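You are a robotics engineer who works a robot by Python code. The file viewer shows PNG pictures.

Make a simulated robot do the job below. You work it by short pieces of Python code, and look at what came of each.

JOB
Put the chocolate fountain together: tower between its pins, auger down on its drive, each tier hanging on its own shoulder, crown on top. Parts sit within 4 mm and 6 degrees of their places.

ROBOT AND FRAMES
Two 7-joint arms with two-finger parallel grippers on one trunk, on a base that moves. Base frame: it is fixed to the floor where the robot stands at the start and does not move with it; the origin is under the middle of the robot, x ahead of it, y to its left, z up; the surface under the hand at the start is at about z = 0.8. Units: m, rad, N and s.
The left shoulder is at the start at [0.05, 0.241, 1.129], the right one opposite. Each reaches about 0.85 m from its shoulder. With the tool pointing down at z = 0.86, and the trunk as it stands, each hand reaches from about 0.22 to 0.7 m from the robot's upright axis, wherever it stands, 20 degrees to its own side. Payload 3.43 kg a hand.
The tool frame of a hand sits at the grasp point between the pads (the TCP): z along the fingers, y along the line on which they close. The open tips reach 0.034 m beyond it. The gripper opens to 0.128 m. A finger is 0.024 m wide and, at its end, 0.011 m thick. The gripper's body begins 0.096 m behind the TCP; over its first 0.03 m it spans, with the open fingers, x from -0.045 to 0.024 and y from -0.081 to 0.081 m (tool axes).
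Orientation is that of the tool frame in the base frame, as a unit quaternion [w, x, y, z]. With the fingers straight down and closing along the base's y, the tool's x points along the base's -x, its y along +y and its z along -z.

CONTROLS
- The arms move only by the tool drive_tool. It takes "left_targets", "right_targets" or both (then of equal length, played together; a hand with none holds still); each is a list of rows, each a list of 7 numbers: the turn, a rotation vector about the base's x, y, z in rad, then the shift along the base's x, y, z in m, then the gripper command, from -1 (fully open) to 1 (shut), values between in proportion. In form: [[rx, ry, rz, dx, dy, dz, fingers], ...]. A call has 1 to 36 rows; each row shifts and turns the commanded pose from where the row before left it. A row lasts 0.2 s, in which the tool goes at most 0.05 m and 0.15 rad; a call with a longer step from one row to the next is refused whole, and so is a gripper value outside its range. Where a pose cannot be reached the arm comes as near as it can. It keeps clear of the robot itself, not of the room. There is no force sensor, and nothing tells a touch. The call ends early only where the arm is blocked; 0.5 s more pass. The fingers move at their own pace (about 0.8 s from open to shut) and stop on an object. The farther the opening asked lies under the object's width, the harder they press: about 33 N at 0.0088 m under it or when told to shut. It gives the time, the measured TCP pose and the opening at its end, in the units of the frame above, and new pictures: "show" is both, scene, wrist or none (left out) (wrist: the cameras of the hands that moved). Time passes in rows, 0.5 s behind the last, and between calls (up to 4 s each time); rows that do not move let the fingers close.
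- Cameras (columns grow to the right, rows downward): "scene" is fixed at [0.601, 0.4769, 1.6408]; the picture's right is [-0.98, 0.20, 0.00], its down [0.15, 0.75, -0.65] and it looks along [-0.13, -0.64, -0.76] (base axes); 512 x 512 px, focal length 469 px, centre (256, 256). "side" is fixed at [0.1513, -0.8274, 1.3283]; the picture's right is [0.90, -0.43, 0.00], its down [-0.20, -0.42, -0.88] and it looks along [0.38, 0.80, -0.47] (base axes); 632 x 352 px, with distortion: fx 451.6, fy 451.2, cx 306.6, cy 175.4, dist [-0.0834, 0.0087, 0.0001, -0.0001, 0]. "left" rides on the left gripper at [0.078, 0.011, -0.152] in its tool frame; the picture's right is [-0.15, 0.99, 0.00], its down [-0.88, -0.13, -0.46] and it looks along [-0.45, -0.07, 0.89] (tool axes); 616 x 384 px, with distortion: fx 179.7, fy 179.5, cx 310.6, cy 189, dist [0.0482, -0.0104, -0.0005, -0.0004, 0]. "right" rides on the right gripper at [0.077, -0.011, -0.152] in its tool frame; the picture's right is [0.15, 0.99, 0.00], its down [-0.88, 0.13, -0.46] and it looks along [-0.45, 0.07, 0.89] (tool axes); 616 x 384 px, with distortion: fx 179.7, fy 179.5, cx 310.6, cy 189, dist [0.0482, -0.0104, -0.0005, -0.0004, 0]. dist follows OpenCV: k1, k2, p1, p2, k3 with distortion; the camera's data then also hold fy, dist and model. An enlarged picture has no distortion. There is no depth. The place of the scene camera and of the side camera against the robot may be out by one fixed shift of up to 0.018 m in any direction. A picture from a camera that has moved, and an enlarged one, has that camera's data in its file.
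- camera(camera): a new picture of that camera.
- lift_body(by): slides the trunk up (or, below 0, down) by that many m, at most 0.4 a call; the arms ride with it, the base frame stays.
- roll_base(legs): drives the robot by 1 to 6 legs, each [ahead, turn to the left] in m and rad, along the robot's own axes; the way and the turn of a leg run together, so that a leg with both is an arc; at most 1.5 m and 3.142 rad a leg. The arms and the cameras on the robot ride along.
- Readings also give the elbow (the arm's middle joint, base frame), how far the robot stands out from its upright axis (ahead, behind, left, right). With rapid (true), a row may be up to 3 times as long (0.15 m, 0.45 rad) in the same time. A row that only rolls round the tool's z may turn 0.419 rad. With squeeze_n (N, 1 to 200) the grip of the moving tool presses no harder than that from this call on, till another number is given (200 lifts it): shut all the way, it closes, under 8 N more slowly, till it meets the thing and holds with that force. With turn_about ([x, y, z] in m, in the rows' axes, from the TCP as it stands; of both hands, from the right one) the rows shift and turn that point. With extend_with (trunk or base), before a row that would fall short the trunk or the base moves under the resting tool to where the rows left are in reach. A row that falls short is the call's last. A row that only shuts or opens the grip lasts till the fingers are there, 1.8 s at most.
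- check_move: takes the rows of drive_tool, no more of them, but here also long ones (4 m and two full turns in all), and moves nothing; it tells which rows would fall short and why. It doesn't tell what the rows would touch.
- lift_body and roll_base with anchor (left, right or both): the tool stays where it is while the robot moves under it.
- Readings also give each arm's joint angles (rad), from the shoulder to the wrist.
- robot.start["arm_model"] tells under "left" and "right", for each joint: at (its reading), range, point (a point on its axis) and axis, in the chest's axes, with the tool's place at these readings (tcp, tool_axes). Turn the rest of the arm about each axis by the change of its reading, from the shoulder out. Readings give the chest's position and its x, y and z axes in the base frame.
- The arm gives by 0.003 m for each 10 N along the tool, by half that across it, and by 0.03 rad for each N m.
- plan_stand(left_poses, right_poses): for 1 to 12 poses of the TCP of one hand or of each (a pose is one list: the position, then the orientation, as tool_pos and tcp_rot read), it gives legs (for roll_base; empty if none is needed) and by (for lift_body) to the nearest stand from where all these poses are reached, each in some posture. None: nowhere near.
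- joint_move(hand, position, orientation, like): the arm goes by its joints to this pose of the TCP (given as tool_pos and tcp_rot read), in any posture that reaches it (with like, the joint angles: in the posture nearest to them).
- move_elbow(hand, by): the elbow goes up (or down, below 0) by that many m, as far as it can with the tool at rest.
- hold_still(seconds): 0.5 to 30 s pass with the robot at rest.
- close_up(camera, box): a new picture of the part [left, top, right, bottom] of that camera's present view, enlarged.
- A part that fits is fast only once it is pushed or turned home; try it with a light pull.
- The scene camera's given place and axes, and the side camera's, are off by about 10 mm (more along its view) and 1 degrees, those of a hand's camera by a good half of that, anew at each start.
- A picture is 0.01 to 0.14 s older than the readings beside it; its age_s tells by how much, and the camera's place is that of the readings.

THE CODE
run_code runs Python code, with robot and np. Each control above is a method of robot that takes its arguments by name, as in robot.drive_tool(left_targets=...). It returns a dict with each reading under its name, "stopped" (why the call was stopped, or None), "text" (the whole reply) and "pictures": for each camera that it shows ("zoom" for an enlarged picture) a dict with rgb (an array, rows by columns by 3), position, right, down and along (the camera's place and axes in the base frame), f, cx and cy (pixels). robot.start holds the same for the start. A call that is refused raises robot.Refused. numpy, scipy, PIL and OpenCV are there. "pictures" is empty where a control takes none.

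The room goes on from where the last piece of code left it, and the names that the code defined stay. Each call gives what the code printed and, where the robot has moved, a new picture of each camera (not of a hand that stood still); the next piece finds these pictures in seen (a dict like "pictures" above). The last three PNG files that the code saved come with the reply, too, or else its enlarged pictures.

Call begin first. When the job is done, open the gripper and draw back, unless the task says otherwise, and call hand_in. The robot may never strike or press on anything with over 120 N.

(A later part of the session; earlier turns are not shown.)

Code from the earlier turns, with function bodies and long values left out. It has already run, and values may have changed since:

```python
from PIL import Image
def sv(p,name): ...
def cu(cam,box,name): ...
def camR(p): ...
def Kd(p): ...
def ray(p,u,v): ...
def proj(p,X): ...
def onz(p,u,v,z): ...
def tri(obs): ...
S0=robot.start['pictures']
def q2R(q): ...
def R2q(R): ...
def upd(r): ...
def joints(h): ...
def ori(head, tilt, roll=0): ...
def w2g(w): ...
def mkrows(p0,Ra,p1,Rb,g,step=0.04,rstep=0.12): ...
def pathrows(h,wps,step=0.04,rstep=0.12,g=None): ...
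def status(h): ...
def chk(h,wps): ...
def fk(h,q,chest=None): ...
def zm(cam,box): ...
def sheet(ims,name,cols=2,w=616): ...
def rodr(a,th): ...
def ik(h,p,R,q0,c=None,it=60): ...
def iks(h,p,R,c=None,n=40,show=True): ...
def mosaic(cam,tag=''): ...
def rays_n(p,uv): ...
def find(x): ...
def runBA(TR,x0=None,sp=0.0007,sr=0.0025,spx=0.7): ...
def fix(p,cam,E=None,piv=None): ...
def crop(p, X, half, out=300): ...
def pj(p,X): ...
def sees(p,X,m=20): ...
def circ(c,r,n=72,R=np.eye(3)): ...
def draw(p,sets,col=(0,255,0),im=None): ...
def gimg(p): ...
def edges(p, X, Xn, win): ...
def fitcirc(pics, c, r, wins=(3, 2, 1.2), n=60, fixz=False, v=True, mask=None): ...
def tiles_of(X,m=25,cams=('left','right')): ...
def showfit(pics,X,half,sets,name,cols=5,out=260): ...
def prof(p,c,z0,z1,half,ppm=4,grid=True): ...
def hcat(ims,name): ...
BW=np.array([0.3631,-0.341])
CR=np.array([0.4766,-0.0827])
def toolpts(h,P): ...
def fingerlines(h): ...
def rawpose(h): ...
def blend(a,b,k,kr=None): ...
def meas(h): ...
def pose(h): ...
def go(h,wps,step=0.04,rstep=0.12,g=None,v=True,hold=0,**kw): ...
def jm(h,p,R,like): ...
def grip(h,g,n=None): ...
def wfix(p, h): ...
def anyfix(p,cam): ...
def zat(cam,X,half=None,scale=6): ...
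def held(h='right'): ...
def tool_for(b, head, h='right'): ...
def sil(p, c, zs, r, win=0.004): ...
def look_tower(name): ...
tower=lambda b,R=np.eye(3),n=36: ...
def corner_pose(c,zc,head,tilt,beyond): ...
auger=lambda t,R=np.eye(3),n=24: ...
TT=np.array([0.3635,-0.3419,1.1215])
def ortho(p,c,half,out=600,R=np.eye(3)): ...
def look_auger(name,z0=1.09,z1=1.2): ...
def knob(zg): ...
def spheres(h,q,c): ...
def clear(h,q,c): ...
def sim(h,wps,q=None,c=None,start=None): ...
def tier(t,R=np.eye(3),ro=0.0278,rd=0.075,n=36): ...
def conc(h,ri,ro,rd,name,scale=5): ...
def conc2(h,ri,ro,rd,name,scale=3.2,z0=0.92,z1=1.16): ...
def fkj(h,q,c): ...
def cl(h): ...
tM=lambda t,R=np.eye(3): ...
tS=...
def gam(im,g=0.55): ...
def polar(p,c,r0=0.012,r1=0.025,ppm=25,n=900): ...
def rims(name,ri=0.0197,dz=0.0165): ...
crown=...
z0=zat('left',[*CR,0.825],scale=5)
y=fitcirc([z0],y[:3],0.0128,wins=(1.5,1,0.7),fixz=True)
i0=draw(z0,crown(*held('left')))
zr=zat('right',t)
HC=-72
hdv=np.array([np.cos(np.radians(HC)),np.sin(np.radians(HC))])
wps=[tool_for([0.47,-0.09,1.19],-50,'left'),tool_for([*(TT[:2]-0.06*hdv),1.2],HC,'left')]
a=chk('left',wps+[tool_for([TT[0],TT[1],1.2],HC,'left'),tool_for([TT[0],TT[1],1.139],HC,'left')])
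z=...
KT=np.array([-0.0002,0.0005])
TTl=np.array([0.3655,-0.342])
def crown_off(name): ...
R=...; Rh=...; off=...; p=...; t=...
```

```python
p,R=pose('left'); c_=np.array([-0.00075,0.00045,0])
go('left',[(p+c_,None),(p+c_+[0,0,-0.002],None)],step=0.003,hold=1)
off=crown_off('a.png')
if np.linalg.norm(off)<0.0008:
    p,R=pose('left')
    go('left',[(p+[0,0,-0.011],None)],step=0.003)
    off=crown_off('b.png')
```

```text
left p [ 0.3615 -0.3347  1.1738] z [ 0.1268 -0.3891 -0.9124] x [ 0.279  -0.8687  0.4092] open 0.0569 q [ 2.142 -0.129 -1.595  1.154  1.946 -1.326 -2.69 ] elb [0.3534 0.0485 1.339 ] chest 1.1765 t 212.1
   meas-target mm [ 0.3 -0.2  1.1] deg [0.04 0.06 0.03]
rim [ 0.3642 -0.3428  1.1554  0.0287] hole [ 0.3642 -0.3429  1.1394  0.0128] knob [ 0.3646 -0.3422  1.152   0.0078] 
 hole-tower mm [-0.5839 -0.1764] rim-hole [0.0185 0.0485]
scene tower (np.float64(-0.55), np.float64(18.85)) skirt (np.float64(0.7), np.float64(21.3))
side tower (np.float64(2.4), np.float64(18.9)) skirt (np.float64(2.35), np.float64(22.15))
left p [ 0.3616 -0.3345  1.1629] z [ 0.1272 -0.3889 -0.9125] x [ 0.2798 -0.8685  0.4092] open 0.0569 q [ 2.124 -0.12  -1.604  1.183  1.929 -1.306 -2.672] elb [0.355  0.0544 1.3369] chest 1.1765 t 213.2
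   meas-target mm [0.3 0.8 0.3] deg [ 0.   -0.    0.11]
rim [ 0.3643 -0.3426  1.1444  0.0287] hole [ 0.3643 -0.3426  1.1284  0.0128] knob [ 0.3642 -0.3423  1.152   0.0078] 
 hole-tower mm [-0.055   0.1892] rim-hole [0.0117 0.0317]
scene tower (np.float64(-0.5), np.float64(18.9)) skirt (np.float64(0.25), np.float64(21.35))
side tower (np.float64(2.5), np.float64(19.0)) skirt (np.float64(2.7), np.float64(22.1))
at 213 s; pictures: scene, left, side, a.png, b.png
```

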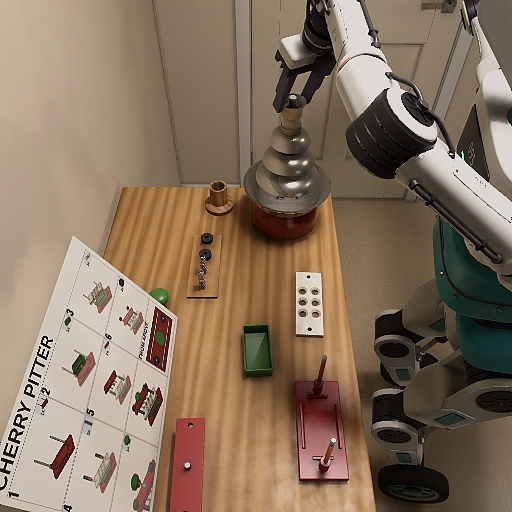

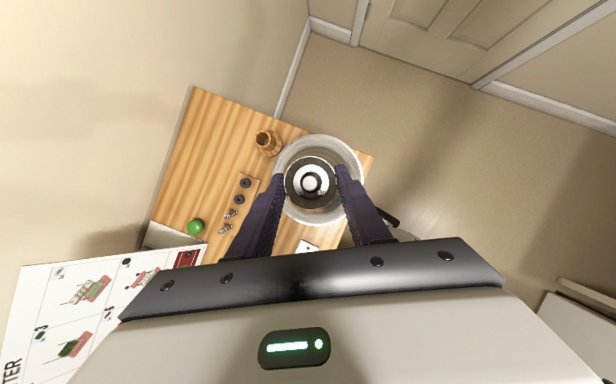

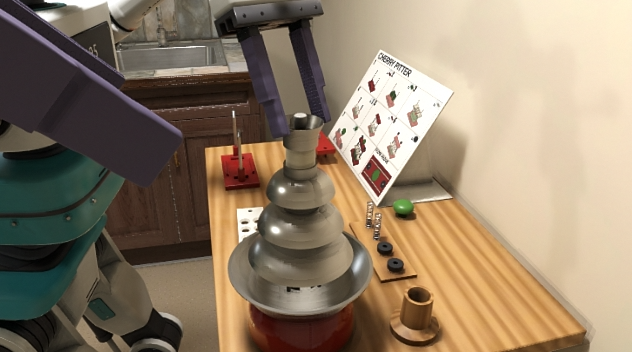

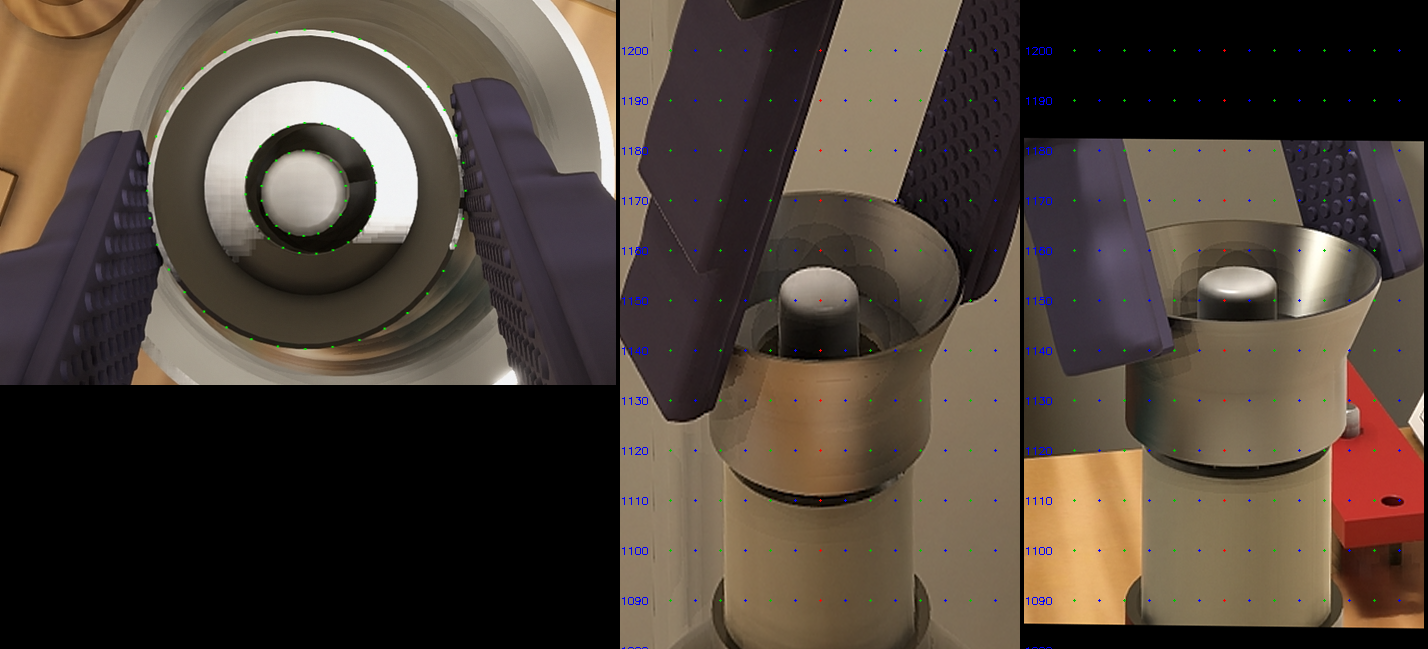

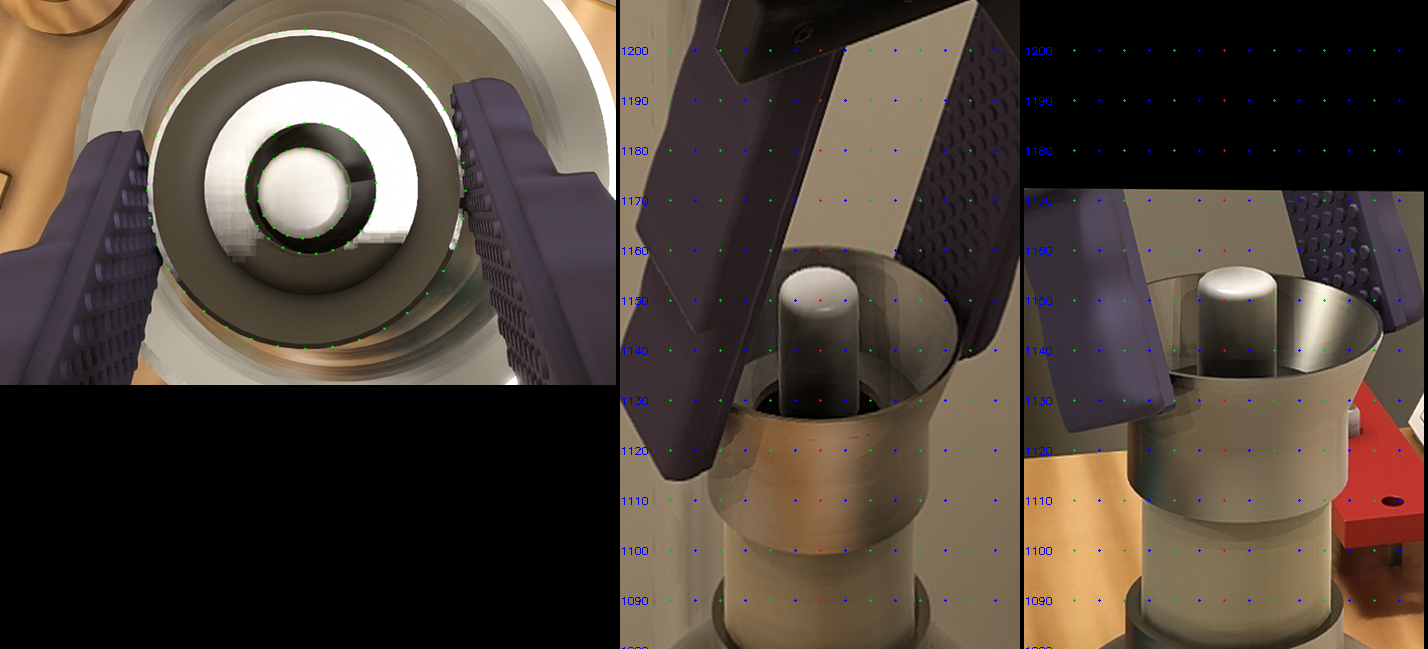

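```python
p,R=pose('left')
go('left',[(p+[0,0,-0.0045],None)],step=0.002)
d0=zat('side',[TT[0],TT[1],1.12],0.05)
grip('left',w2g(0.065)); grip('left',w2g(0.09))
p,R=pose('left'); hd=np.array([R[0,2],R[1,2],0]); hd/=np.linalg.norm(hd)
go('left',[(p-hd*0.008+[0,0,0.025],None),(p-hd*0.07+[0,0,0.06],None)],step=0.02)
d=zat('side',[TT[0],TT[1],1.12],0.05); z=zat('left',[TT[0],TT[1],1.135],scale=5)
hcat([prof(q,TT,1.07,1.17,0.04,5) for q in(d0,d)]+[z['rgb']],'a.png')
```

```text
left p [ 0.3615 -0.3346  1.1586] z [ 0.1285 -0.3892 -0.9121] x [ 0.2799 -0.8681  0.4099] open 0.0569 q [ 2.119 -0.119 -1.607  1.196  1.922 -1.297 -2.663] elb [0.3598 0.0535 1.3339] chest 1.1765 t 213.9
   meas-target mm [-0.4 -0.2  0.8] deg [-0.05 -0.13  0.08]
left opening 0.0647 t 215.0
left opening 0.0901 t 216.0
left p [ 0.3395 -0.2678  1.2187] z [ 0.1288 -0.3913 -0.9112] x [ 0.2797 -0.8672  0.412 ] open 0.0901 q [ 2.248  0.065 -1.527  1.408  2.009 -1.384 -2.592] elb [0.3601 0.11   1.3691] chest 1.1765 t 217.7
   meas-target mm [-0.1  0.6  0.1] deg [-0.25 -0.04 -0.01]
at 218 s; pictures: scene, left, side, a.png
```

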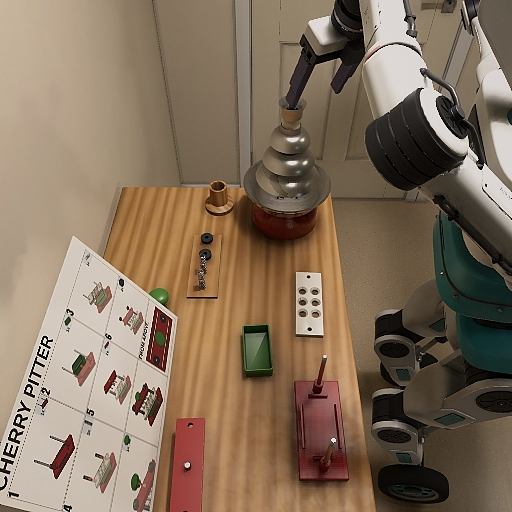

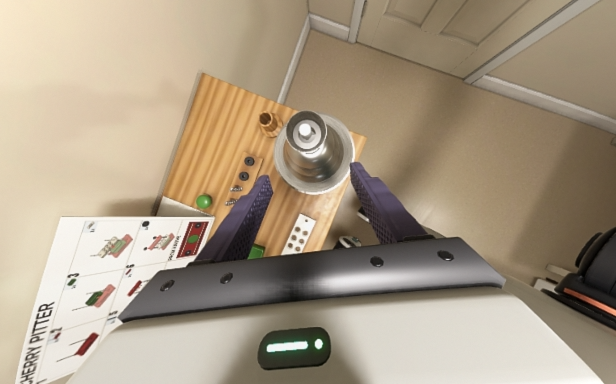

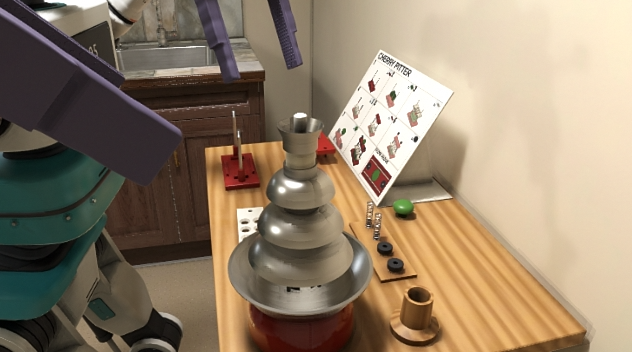

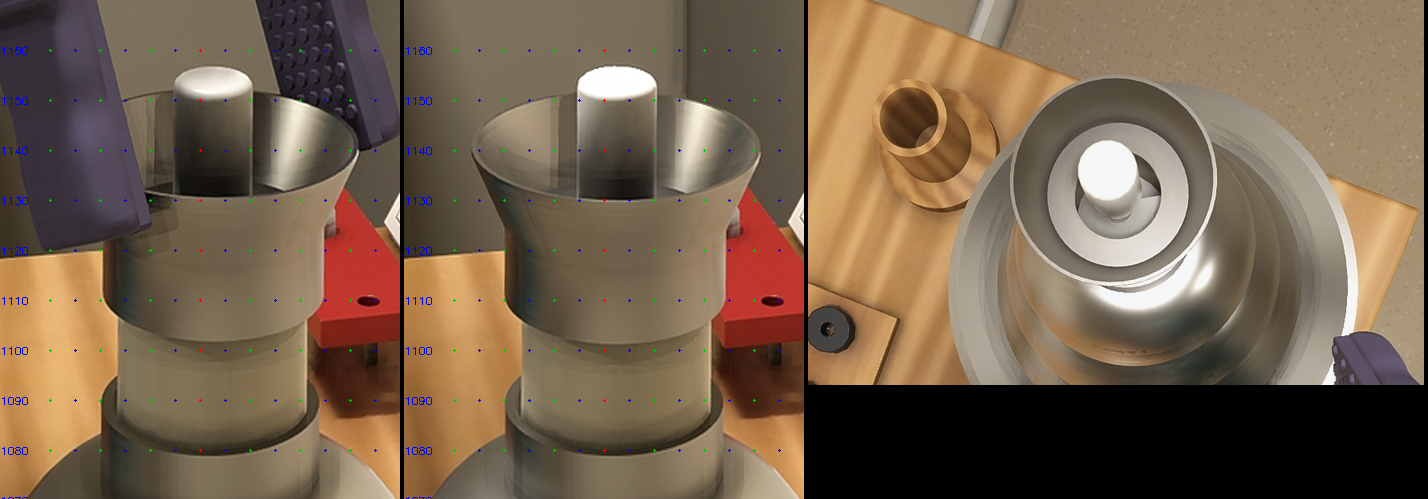

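```python
wps=[(np.array([0.42,-0.08,1.24]),ori(-50,30,180)),(np.array([0.48,0.20,1.22]),ori(-20,35,180))]
a=chk('left',wps)
if 'every row' in a['text']: go('left',wps,g=-1.0,step=0.03)
grip('right',-1.0)
upd(robot.hold_still(seconds=3))
s=zat('scene',[TT[0],TT[1],1.02],0.15); d=zat('side',[TT[0],TT[1],1.02],0.15); zr=zat('right',[TT[0],TT[1],1.03],scale=3)
parts=tier([*BW,0.988])+tM([*BW,1.038])+tS([*BW,1.088])+crown(np.array([*BW,1.1395]))[::2]+[circ([*BW,1.1525],.008,14)]
hcat([draw(crop(q,[TT[0],TT[1],1.02],0.15,620),parts) for q in(s,d)],'a.png')
for q in(s,d):
    print(q['cam'],'tower foot',sil(q,BW,np.linspace(1.096,1.1,4),.019,0.004)[:2],'S',sil(q,BW,np.linspace(1.047,1.044,4),.0455)[:2],'M',sil(q,BW,np.linspace(.996,.993,4),.06)[:2],'L',sil(q,BW,np.linspace(.946,.943,4),.075)[:2],'crown',sil(q,BW,np.linspace(1.112,1.12,4),.022)[:2])
now=robot.camera(camera='scene')['pictures']['scene']['rgb']; st=S0['scene']['rgb']
df=np.clip(np.abs(now.astype(int)-st.astype(int))*3,0,255).astype(np.uint8)
hcat([st,now,df],'b.png')
```

```text
every row is in reach
left p [0.4807 0.1992 1.2202] z [ 0.5347 -0.1984 -0.8214] x [ 0.7714 -0.2823  0.5703] open 0.1277 q [ 2.475  1.426 -1.567  2.15   1.763 -1.808 -2.368] elb [0.2888 0.4704 1.2238] chest 1.177 t 221.5
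   meas-target mm [ 1.2 -1.4  0.4] deg [-0.06  0.43 -0.31]
right opening 0.1277 t 222.4
scene tower foot (np.float64(-1.35), np.float64(18.65)) S (np.float64(-0.95), np.float64(45.85)) M (np.float64(-0.65), np.float64(59.85)) L (np.float64(-0.55), np.float64(75.25)) crown (np.float64(-0.7), np.float64(22.0))
side tower foot (np.float64(3.15), np.float64(18.55)) S (np.float64(2.85), np.float64(45.95)) M (np.float64(2.5), np.float64(60.3)) L (np.float64(2.1), np.float64(75.5)) crown (np.float64(2.65), np.float64(22.25))
at 225 s; pictures: scene, right, left, side, a.png, b.png
```

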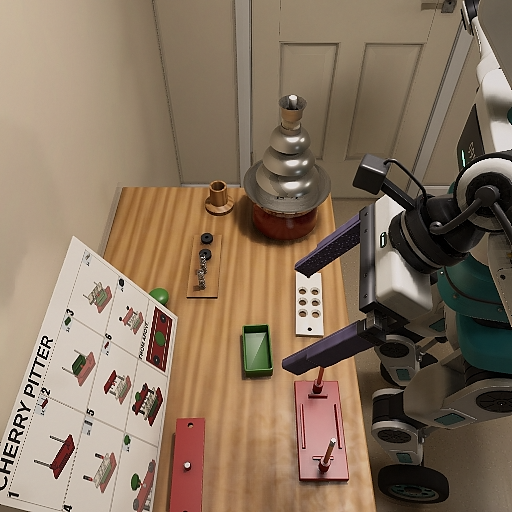

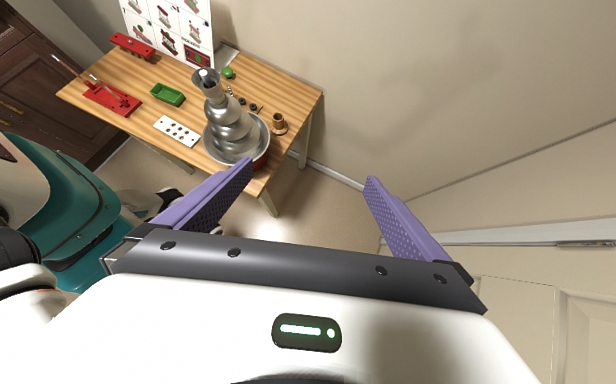

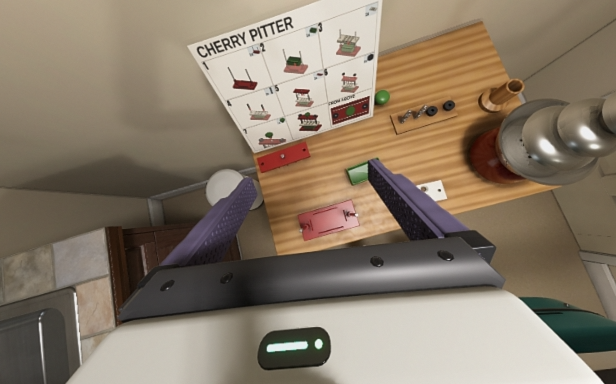

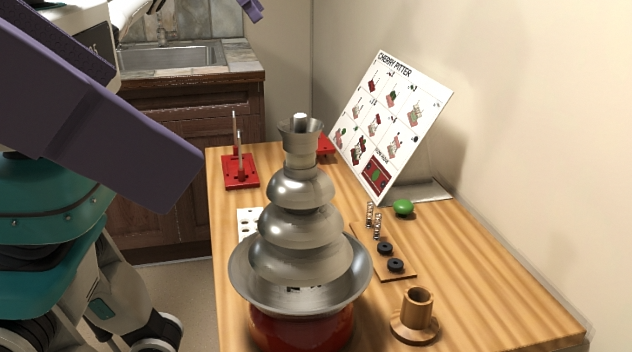

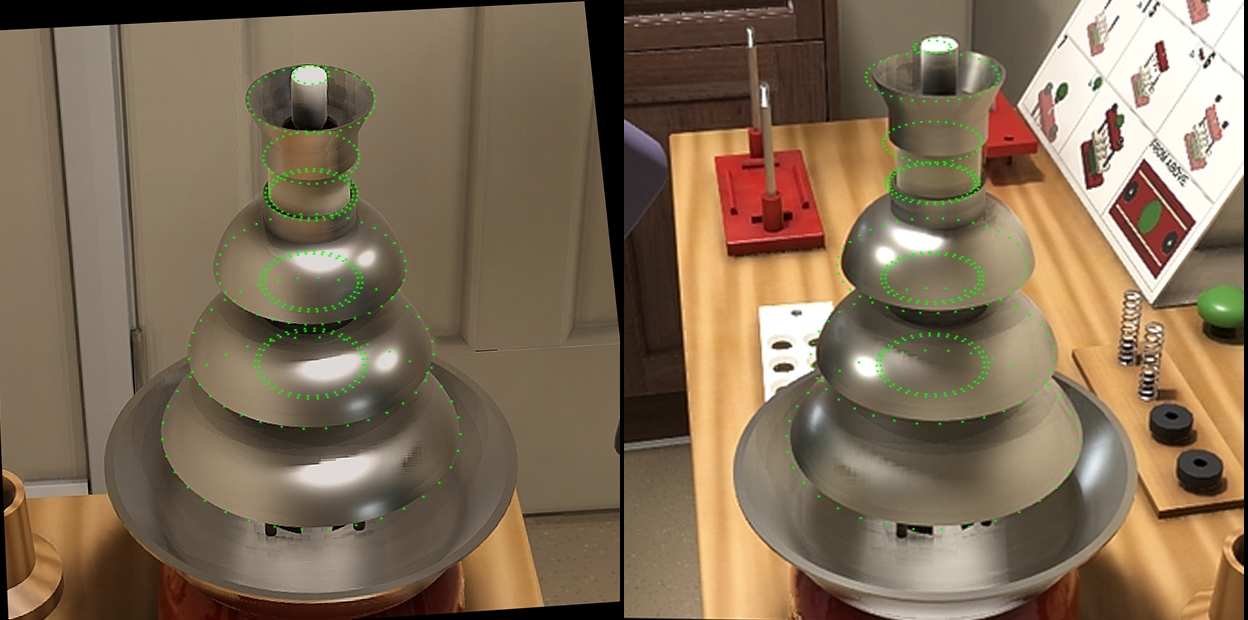

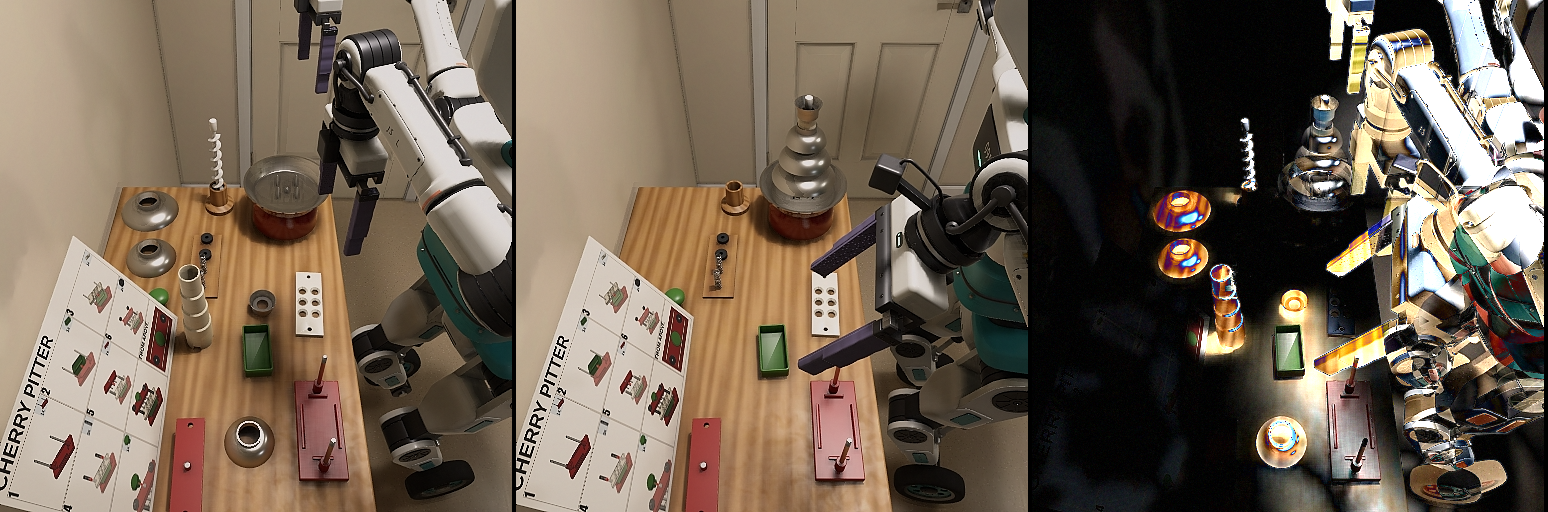

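Request:
hand_in()

```text
Handed in.
```

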